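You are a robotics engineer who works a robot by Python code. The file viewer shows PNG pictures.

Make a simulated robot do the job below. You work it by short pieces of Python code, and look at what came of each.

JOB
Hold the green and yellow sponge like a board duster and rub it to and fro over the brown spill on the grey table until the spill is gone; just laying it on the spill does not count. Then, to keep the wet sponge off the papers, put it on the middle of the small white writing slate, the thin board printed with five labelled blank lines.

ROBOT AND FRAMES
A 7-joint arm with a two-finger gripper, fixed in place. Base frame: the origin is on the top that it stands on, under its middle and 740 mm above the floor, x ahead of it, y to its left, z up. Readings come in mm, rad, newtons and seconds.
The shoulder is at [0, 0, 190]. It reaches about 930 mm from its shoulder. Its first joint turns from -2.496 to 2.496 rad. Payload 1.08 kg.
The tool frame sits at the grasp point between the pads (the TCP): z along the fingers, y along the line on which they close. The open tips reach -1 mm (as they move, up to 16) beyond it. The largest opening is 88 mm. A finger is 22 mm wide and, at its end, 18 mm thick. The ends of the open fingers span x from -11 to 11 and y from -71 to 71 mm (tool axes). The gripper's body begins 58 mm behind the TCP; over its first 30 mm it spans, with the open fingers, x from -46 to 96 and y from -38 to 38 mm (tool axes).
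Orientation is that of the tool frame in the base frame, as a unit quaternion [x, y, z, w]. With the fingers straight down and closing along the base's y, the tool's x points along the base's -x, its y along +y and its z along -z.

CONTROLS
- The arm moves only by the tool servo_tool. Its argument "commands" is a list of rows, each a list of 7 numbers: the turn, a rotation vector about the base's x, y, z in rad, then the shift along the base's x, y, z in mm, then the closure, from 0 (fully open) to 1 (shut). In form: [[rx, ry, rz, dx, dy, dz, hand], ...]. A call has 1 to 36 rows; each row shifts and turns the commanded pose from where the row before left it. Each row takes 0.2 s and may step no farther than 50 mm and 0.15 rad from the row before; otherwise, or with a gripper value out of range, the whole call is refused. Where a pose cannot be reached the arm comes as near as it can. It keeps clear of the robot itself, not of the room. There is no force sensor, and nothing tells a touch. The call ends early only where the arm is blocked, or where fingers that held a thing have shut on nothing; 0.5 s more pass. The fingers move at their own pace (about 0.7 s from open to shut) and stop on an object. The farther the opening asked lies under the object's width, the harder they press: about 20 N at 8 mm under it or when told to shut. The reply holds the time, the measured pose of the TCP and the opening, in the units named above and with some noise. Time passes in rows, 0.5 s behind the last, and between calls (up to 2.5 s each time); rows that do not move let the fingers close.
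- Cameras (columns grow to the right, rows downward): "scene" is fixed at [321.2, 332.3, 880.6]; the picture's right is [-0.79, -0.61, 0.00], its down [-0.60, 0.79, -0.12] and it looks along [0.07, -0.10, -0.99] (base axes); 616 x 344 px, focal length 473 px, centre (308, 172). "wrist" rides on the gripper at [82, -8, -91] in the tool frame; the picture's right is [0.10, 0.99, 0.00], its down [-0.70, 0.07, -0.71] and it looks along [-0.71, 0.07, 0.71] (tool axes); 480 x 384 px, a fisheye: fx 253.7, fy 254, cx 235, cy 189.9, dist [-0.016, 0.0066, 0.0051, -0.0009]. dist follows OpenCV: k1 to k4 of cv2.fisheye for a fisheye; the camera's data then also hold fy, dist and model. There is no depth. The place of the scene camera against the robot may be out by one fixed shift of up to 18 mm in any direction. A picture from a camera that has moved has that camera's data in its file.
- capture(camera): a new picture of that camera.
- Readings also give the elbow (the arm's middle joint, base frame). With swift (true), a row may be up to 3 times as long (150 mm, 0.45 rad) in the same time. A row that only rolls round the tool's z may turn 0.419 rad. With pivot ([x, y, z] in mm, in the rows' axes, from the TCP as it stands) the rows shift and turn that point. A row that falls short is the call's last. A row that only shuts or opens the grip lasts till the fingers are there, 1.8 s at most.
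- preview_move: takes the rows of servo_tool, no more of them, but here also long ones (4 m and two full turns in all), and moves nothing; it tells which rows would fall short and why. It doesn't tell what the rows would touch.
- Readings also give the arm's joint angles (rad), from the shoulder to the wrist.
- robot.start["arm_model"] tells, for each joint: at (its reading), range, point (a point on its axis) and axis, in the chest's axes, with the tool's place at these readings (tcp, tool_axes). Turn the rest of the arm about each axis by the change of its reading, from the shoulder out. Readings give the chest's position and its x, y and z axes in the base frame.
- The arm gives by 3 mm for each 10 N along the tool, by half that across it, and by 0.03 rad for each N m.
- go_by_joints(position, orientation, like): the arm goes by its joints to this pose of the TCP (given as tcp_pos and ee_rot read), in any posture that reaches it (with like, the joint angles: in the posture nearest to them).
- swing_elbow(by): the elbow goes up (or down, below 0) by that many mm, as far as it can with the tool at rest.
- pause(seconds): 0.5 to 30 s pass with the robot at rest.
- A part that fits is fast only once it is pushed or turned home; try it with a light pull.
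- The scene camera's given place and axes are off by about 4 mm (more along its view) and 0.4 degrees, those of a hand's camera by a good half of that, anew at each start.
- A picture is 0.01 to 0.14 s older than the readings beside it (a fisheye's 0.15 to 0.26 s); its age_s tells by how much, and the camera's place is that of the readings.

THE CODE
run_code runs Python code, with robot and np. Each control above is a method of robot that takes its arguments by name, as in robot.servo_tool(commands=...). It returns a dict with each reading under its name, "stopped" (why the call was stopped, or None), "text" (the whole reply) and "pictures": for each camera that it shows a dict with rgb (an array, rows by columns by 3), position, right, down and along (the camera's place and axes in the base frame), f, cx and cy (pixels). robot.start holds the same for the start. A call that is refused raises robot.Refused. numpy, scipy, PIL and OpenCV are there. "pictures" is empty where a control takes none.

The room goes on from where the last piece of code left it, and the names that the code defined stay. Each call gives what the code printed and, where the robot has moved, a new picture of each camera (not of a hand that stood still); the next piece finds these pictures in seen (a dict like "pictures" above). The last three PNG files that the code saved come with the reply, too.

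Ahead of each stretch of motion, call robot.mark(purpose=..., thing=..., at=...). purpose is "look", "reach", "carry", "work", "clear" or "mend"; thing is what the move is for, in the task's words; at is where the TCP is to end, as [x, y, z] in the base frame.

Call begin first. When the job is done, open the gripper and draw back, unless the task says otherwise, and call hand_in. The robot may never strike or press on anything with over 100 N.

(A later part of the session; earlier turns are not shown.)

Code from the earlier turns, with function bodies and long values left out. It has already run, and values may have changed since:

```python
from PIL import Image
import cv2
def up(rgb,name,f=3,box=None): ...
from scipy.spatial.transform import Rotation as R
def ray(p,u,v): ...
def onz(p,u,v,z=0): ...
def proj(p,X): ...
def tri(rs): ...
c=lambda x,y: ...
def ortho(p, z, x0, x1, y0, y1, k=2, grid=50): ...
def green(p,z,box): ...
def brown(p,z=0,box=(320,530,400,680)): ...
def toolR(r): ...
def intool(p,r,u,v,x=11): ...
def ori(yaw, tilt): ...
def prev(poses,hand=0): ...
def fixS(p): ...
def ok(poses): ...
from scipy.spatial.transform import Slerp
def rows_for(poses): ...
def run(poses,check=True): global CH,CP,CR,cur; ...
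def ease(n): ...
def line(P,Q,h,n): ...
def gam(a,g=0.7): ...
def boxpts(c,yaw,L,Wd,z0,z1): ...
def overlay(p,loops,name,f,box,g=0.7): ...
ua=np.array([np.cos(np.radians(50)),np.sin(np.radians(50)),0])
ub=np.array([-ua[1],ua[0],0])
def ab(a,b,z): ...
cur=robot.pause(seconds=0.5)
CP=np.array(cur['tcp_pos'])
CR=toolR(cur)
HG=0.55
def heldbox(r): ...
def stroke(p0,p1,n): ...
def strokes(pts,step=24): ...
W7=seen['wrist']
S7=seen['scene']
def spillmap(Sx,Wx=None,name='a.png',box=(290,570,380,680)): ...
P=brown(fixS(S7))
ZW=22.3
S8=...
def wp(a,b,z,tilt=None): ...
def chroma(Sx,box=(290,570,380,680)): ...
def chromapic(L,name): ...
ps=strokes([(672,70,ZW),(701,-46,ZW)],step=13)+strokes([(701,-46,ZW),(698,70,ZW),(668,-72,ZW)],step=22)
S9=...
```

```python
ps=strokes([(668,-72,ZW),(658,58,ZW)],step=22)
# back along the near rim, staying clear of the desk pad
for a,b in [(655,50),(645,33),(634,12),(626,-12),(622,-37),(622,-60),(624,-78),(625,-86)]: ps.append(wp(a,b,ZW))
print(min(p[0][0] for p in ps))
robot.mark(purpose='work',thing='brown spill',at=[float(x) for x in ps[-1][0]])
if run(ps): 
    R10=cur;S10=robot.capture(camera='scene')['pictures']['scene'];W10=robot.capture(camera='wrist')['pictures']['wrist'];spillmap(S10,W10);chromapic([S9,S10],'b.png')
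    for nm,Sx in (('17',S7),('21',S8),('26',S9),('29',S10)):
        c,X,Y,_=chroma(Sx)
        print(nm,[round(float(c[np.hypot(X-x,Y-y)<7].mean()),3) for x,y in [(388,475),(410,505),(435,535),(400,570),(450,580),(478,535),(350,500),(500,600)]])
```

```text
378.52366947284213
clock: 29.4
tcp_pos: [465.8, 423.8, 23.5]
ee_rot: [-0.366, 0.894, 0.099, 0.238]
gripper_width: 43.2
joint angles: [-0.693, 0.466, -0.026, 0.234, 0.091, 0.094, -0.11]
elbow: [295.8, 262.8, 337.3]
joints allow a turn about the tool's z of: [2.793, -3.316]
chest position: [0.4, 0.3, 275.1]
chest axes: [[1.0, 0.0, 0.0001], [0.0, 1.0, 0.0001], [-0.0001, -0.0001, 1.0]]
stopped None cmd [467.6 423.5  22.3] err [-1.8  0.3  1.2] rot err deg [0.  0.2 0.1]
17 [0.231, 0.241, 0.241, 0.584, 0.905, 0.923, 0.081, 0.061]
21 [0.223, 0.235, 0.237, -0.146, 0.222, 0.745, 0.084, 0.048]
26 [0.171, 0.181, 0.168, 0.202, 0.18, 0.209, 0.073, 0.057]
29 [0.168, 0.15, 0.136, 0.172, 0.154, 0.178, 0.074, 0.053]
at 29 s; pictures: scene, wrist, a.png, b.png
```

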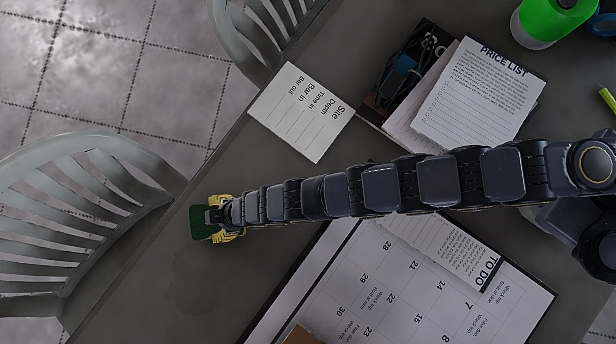

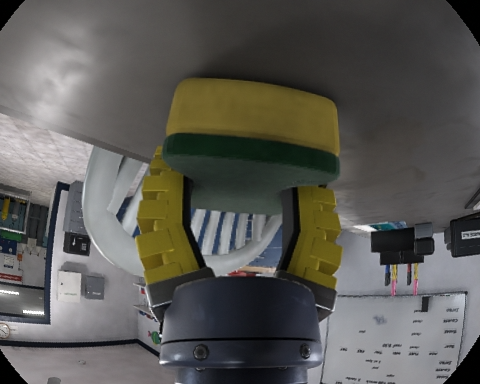

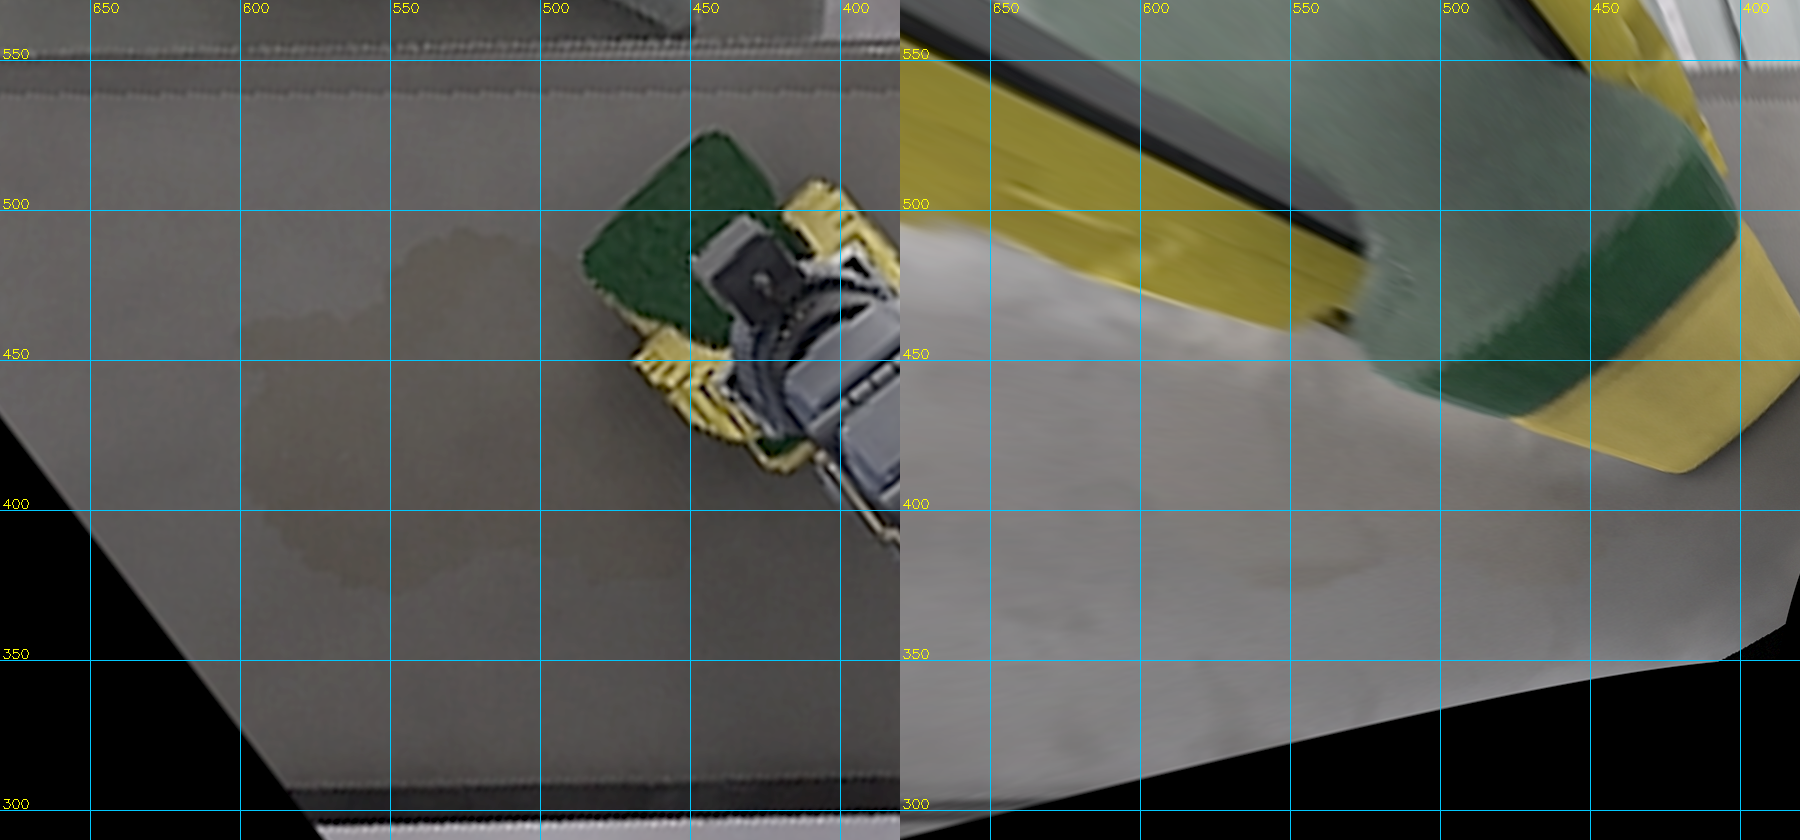

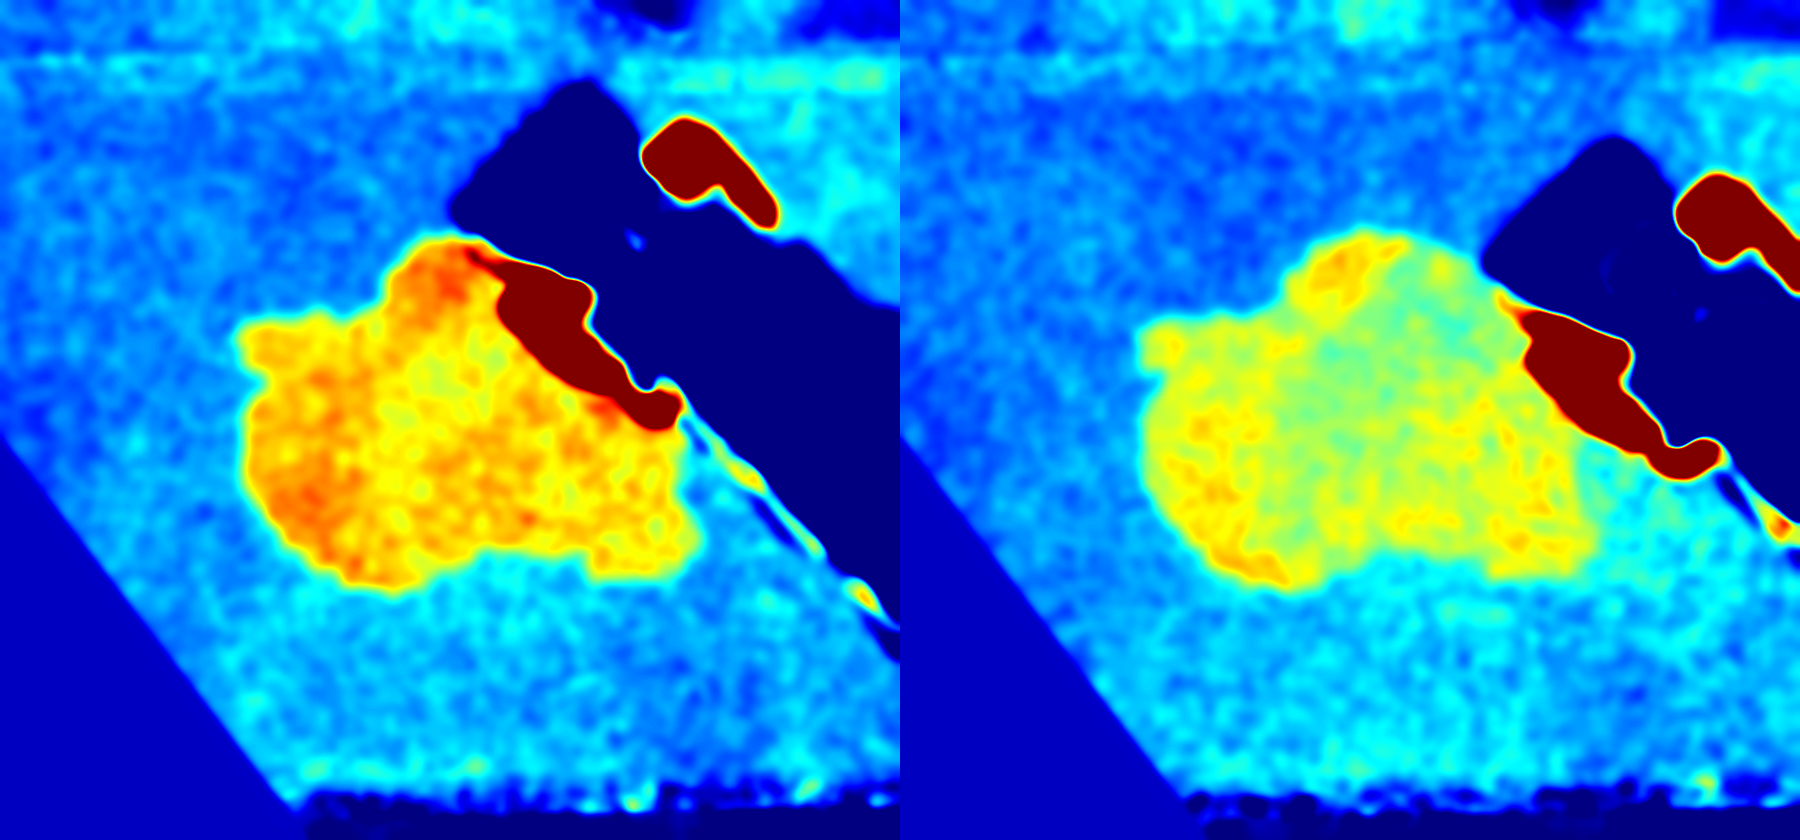

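```python
SL=np.array([470.7,170.8])
E=np.array([SL[0]-3,SL[1],41.]);A=CP.copy();sl=Slerp([0,1],R.concatenate([CR,ori(0,30)]))
n=13;ps=[]
for i in range(1,n+1):
    t=i/n
    tt=np.clip((t-0.06)/0.94,0,1)
    e=0.75*(tt*tt*(3-2*tt))+0.25*tt
    P=A+(E-A)*e;P[2]=np.interp(i,[0,1,2,3,4,6,9,11,12,13],[22.3,32,42,49,53,55,54,49,45,41])
    ps.append((P,sl(min(e,1)),HG))
robot.mark(purpose='carry',thing='green and yellow sponge',at=[float(E[0]),float(E[1]),28.5])
if run(ps):
    R11=cur;S11=robot.capture(camera='scene')['pictures']['scene'];W11=robot.capture(camera='wrist')['pictures']['wrist']
    spillmap(S11,None,'a.png',(290,570,280,680))
    Image.fromarray(np.hstack([ortho(fixS(S11),3,360,580,70,270,k=4)[0],ortho(fixS(S11),44,360,580,70,270,k=4)[0]])).save('b.png')
    overlay(W11,heldbox(R11)+[boxpts(SL,0,164.5,127.5,3,3)[0]],'c.png',3,(0,0,480,300))
```

```text
clock: 32.5
tcp_pos: [469.0, 170.8, 42.6]
ee_rot: [-0.003, 0.966, 0.003, 0.259]
gripper_width: 42.5
joint angles: [-0.155, 0.332, -0.393, 0.436, 0.105, -0.028, 0.808]
elbow: [277.0, 177.4, 389.3]
joints allow a turn about the tool's z of: [4.363, -5.934]
chest position: [0.4, 0.3, 275.1]
chest axes: [[1.0, 0.0, 0.0], [0.0, 1.0, 0.0], [0.0, 0.0, 1.0]]
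stopped None cmd [467.7 170.8  41. ] err [1.3 0.  1.6] rot err deg [ 0.2 -0.   0.4]
at 32 s; pictures: scene, wrist, a.png, b.png, c.png
```

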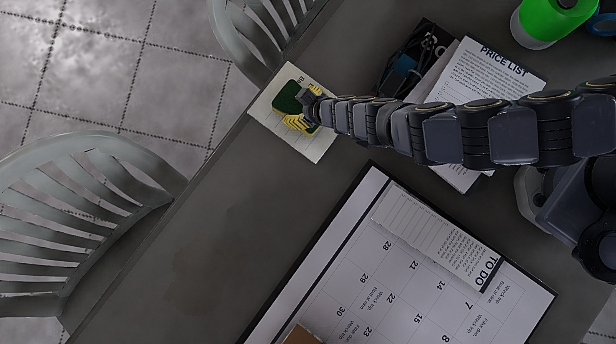

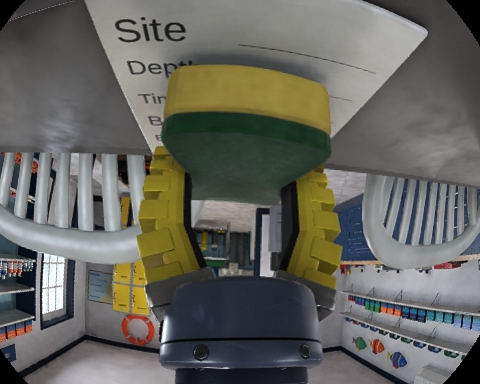

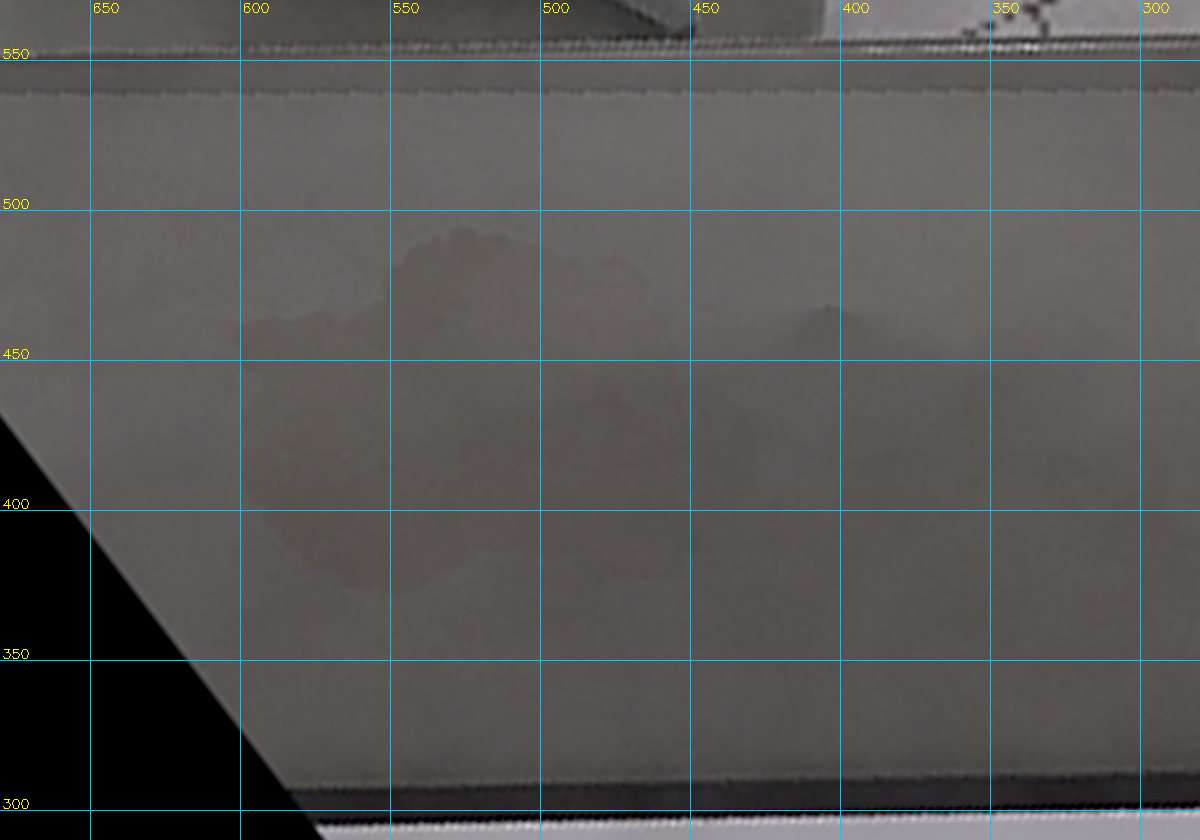

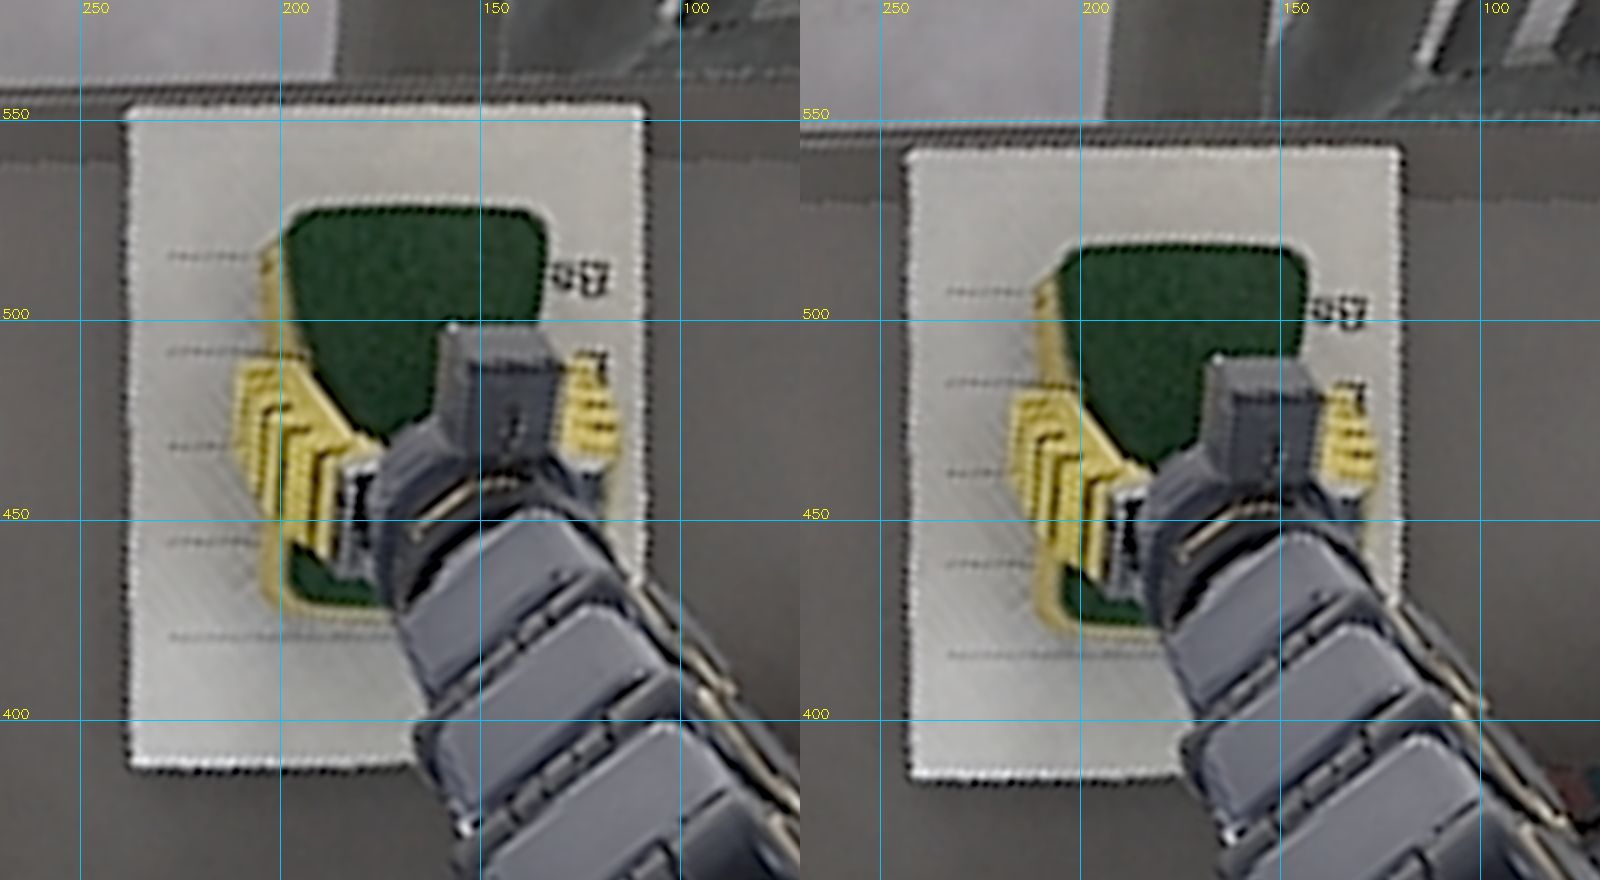

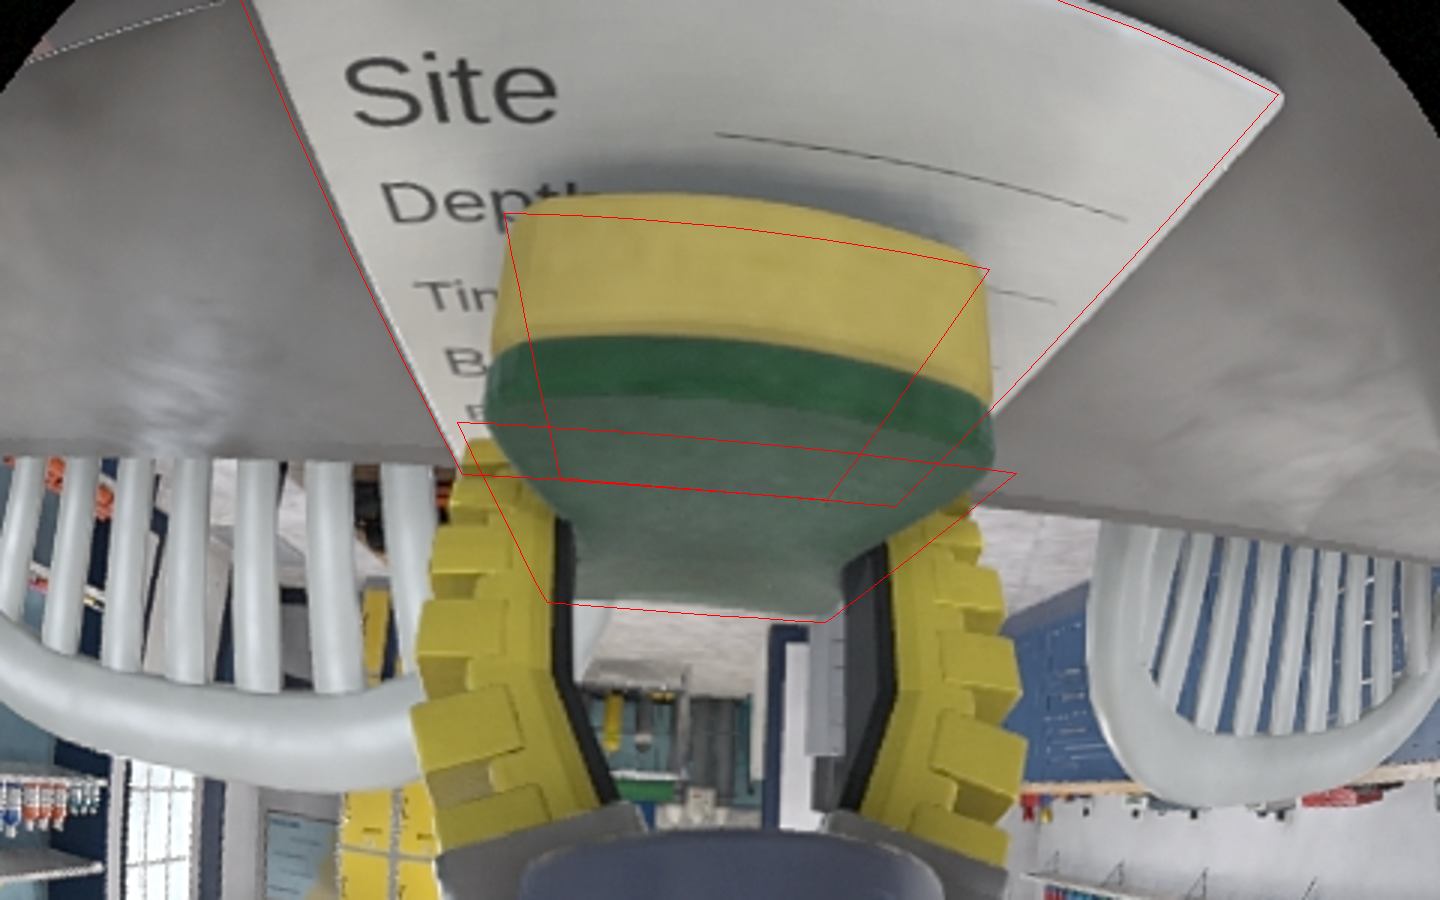

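```python
Q=ori(0,30);D=np.array([467.5,170.5,29.0])
robot.mark(purpose='carry',thing='green and yellow sponge',at=[float(x) for x in D])
run(line(D,Q,HG,3))
B=D+np.array([-45,0,115])
robot.mark(purpose='clear',thing='green and yellow sponge',at=[float(x) for x in B])
ps=[(D,Q,0.35),(D,Q,0.1)]+[(D+(B-D)*e,Q,0.0) for e in ease(7)]
if run(ps):
    R12=cur;S12=robot.capture(camera='scene')['pictures']['scene'];W12=robot.capture(camera='wrist')['pictures']['wrist']
    spillmap(S12,None,'a.png',(290,570,80,680))
    overlay(W12,boxpts(SL,0,94,64,3,33)+[boxpts(SL,0,164.5,127.5,3,3)[0]],'c.png',3,(0,0,480,300))
    print(green(W12,33,(380,560,90,260)))
    for nm,Sx in (('32',S11),('36',S12)):
        c,X,Y,_=chroma(Sx)
        print(nm,[round(float(c[np.hypot(X-x,Y-y)<7].mean()),3) for x,y in [(388,475),(410,505),(435,535),(400,570),(450,580),(478,535),(350,500),(500,600)]])
```

```text
clock: 33.4
tcp_pos: [466.8, 170.1, 30.3]
ee_rot: [-0.003, 0.966, 0.003, 0.259]
gripper_width: 42.6
joint angles: [-0.115, 0.34, -0.433, 0.428, 0.138, -0.03, 0.824]
elbow: [278.7, 179.3, 375.5]
joints allow a turn about the tool's z of: [4.363, -5.76]
chest position: [0.4, 0.3, 275.1]
chest axes: [[1.0, 0.0, 0.0], [0.0, 1.0, 0.0], [0.0, 0.0, 1.0]]
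stopped None cmd [467.5 170.5  29. ] err [-0.7 -0.4  1.3] rot err deg [ 0.2 -0.   0.4]
clock: 36.1
tcp_pos: [424.4, 171.0, 145.7]
ee_rot: [-0.003, 0.966, 0.004, 0.258]
gripper_width: 88.2
joint angles: [-0.41, 0.209, -0.209, 0.524, -0.005, -0.01, 0.735]
elbow: [228.4, 171.3, 489.7]
joints allow a turn about the tool's z of: [4.363, -5.585]
chest position: [0.4, 0.3, 275.1]
chest axes: [[1.0, 0.0, 0.0], [0.0, 1.0, 0.0], [0.0, 0.0, 1.0]]
stopped None cmd [422.5 170.5 144. ] err [1.9 0.5 1.7] rot err deg [0.4 0.1 0.5]
((470.874267578125, 172.7315216064453), (98.3475570678711, 63.78181838989258), 0.18423017859458923)
32 [0.117, 0.11, 0.106, 0.146, 0.131, 0.136, 0.07, 0.05]
36 [0.098, 0.1, 0.089, 0.128, 0.103, 0.116, 0.069, 0.056]
at 36 s; pictures: scene, wrist, a.png, c.png
```

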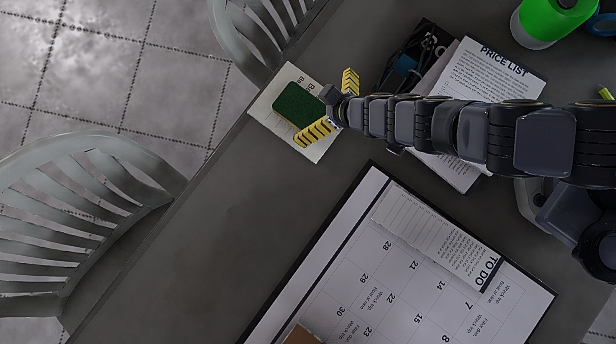

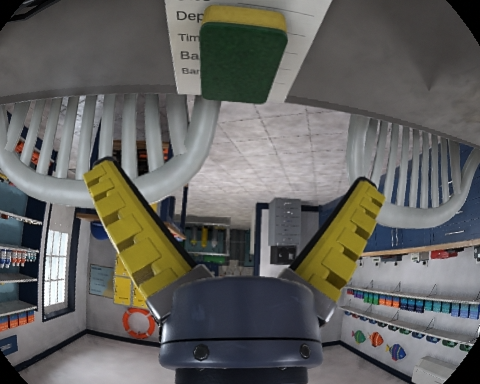

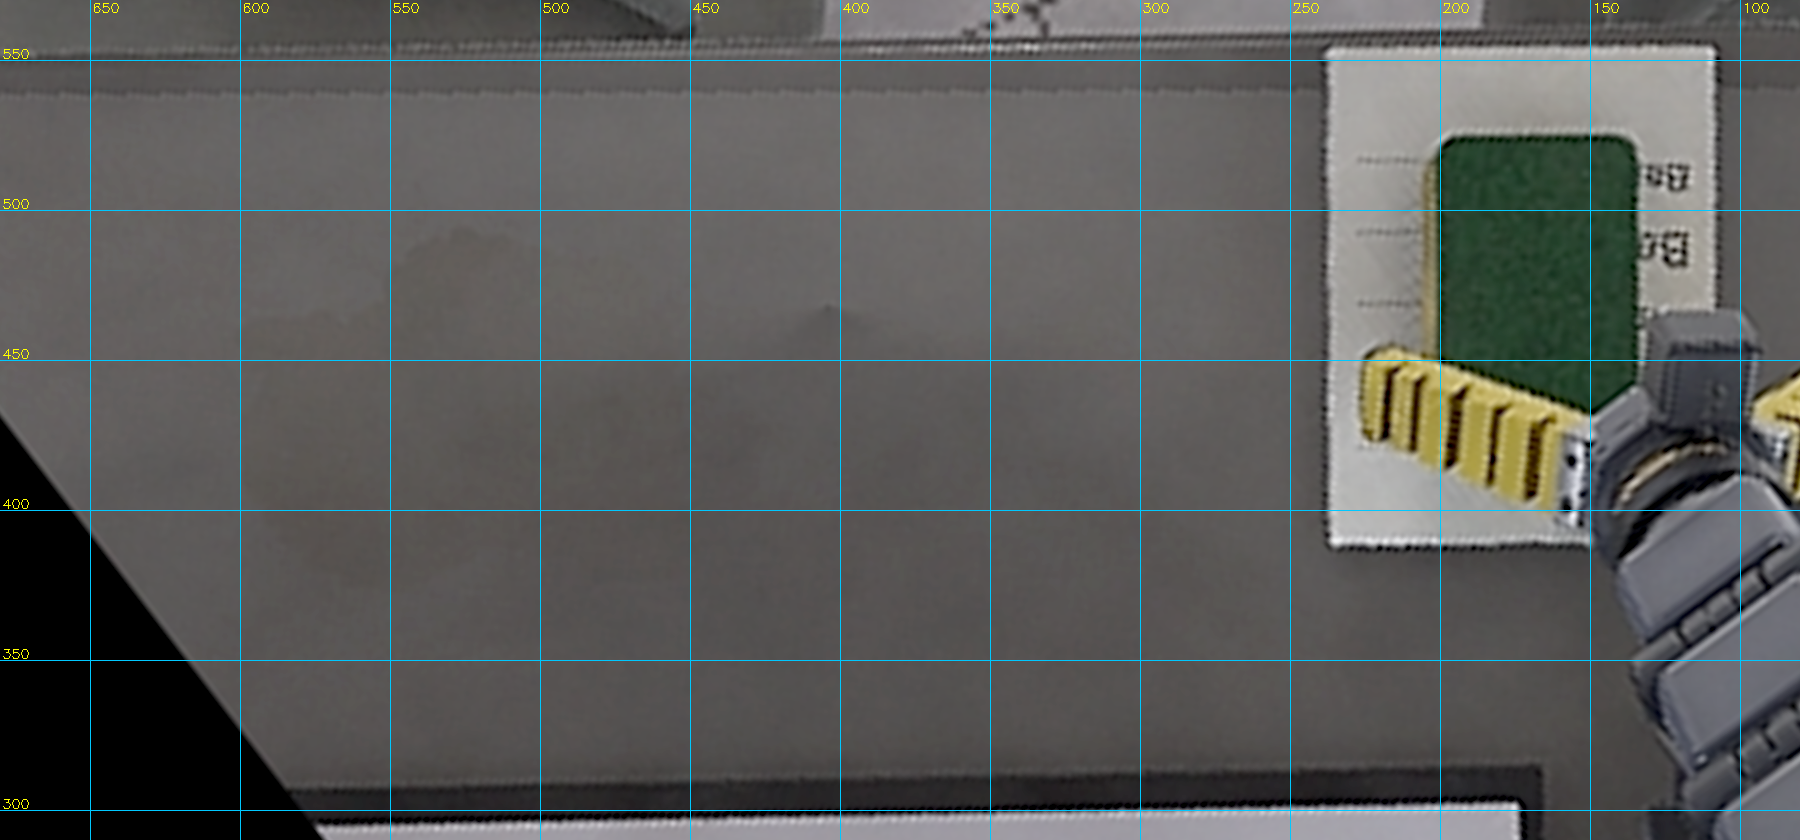

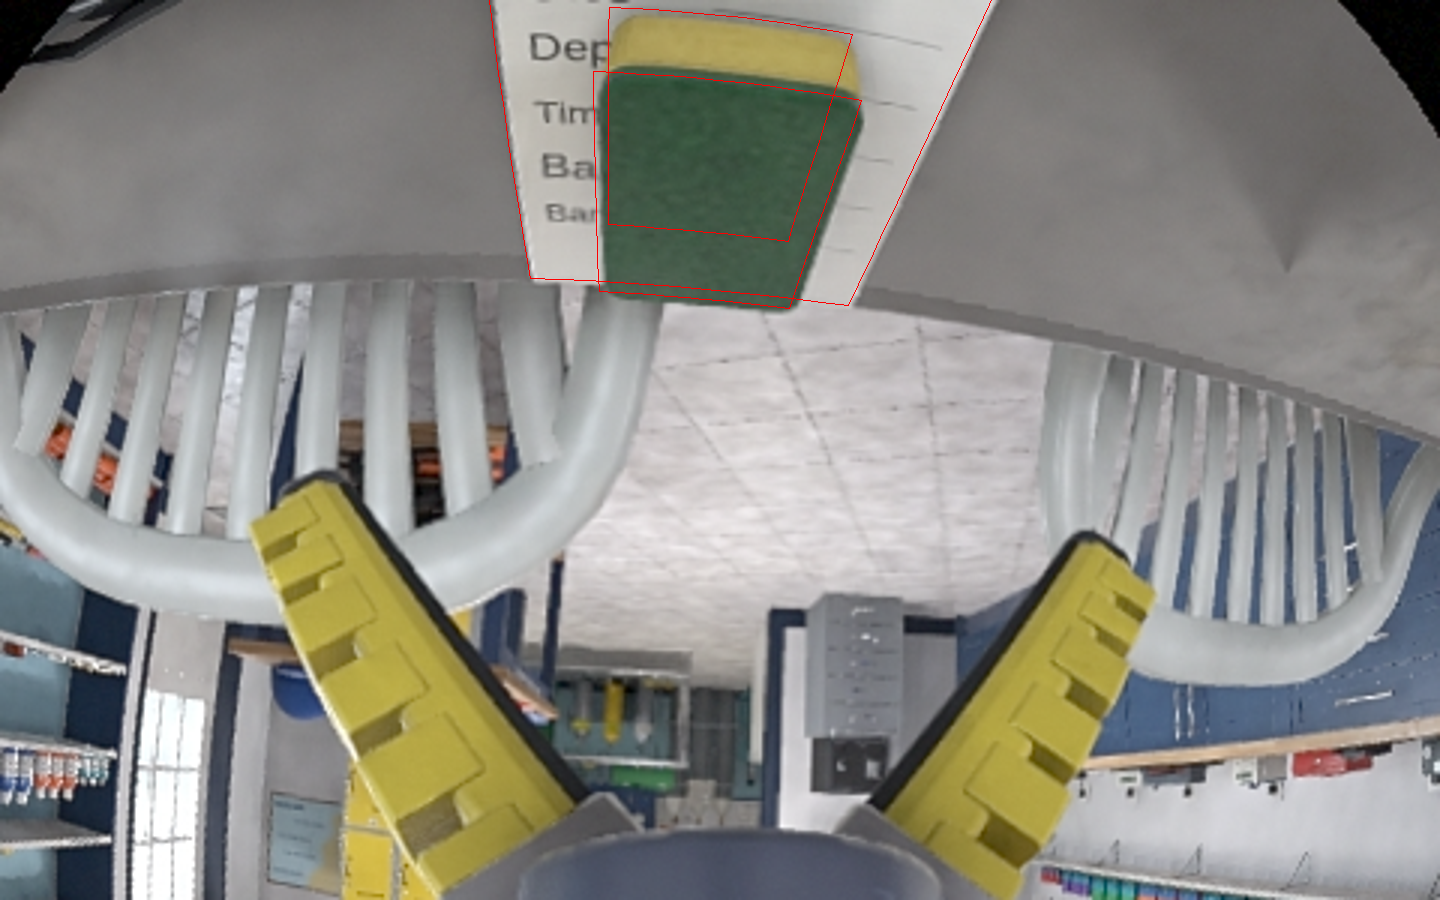

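```python
cur=robot.pause(seconds=8)
S13=robot.capture(camera='scene')['pictures']['scene']
spillmap(S13,None,'a.png',(290,570,80,680));chromapic([S12,S13],'b.png')
c,X,Y,_=chroma(S13)
print([round(float(c[np.hypot(X-x,Y-y)<7].mean()),3) for x,y in [(388,475),(410,505),(435,535),(400,570),(450,580),(478,535),(350,500),(500,600)]])
```

```text
[0.065, 0.066, 0.066, 0.085, 0.084, 0.082, 0.074, 0.058]
at 44 s; pictures: scene, wrist, a.png, b.png
```

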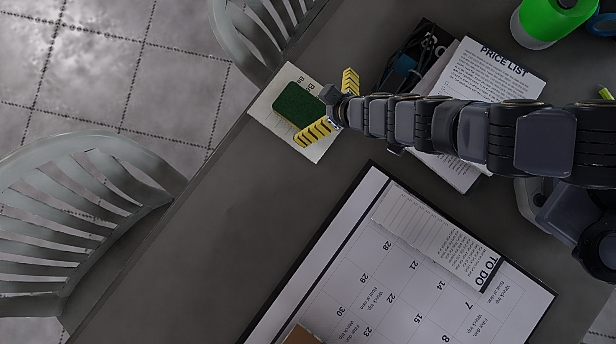

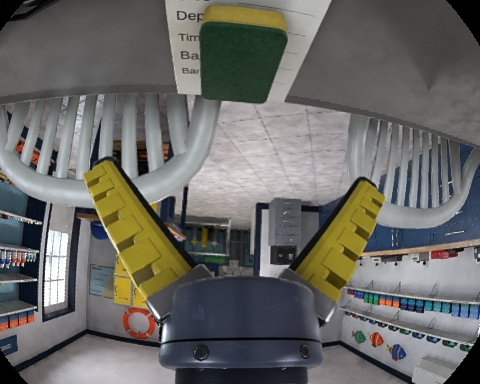

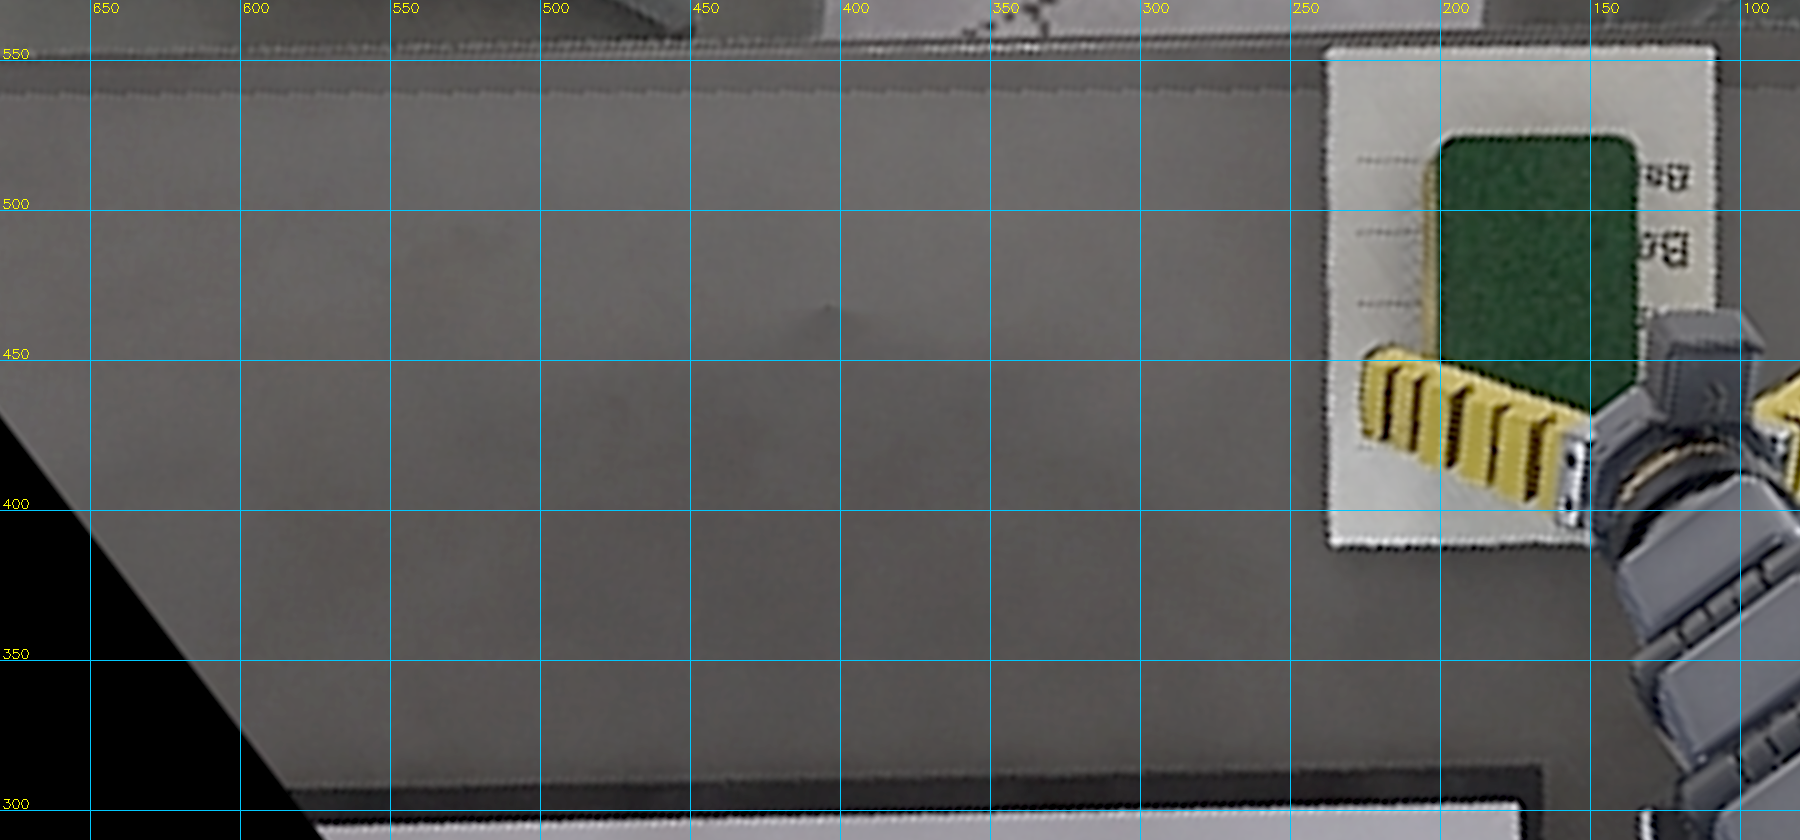

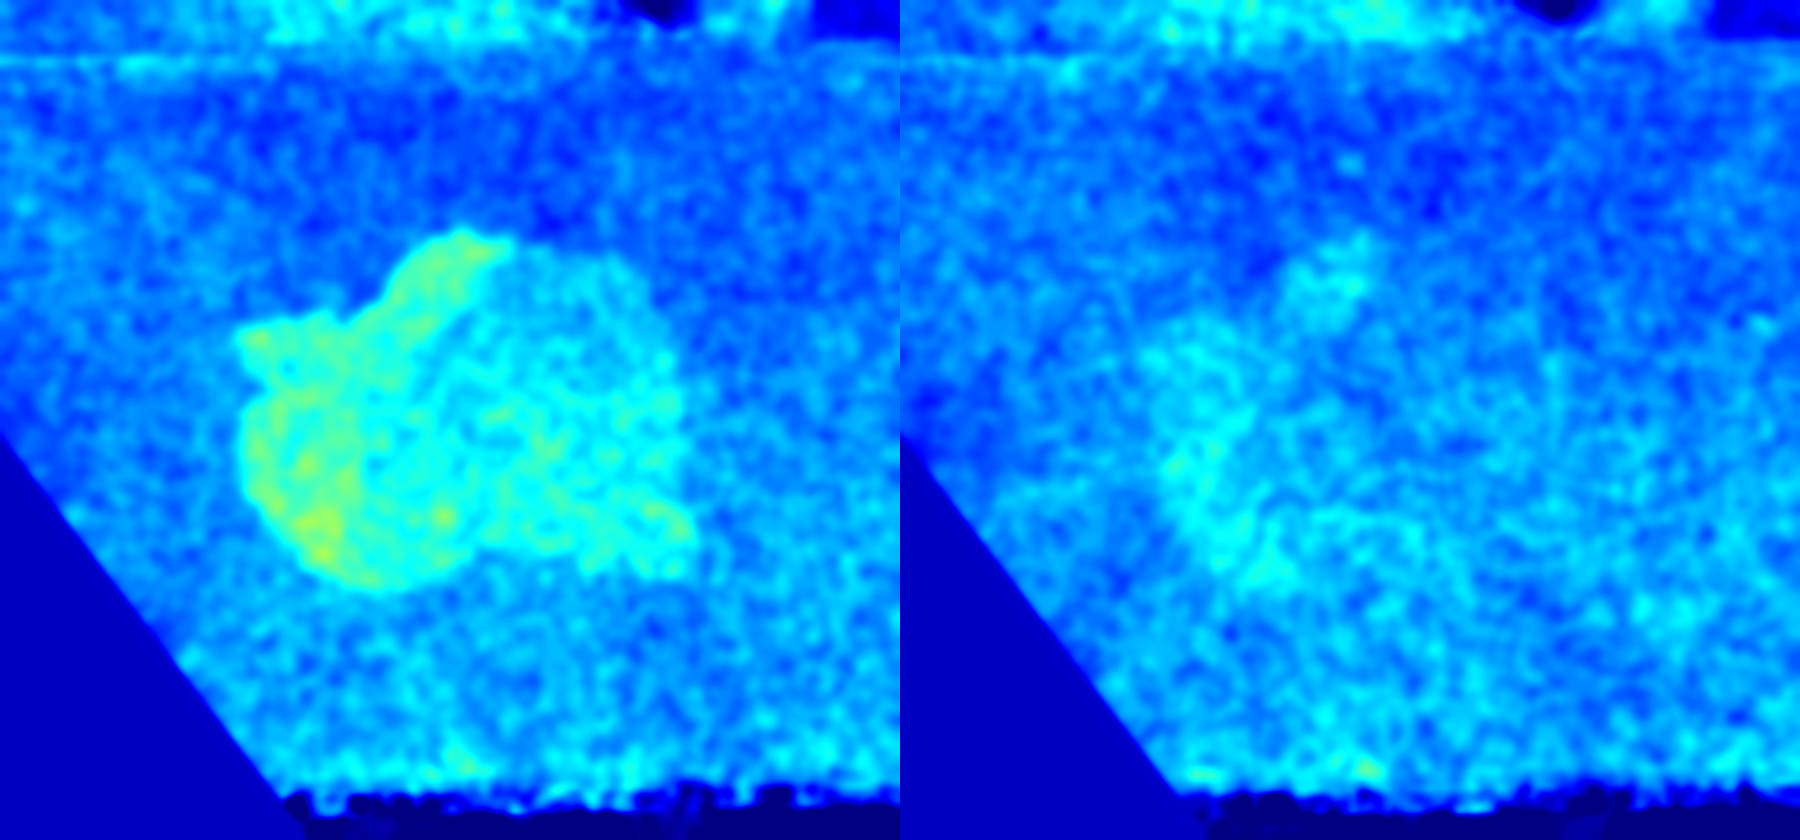

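Request:
hand_in()

```text
Handed in.
```

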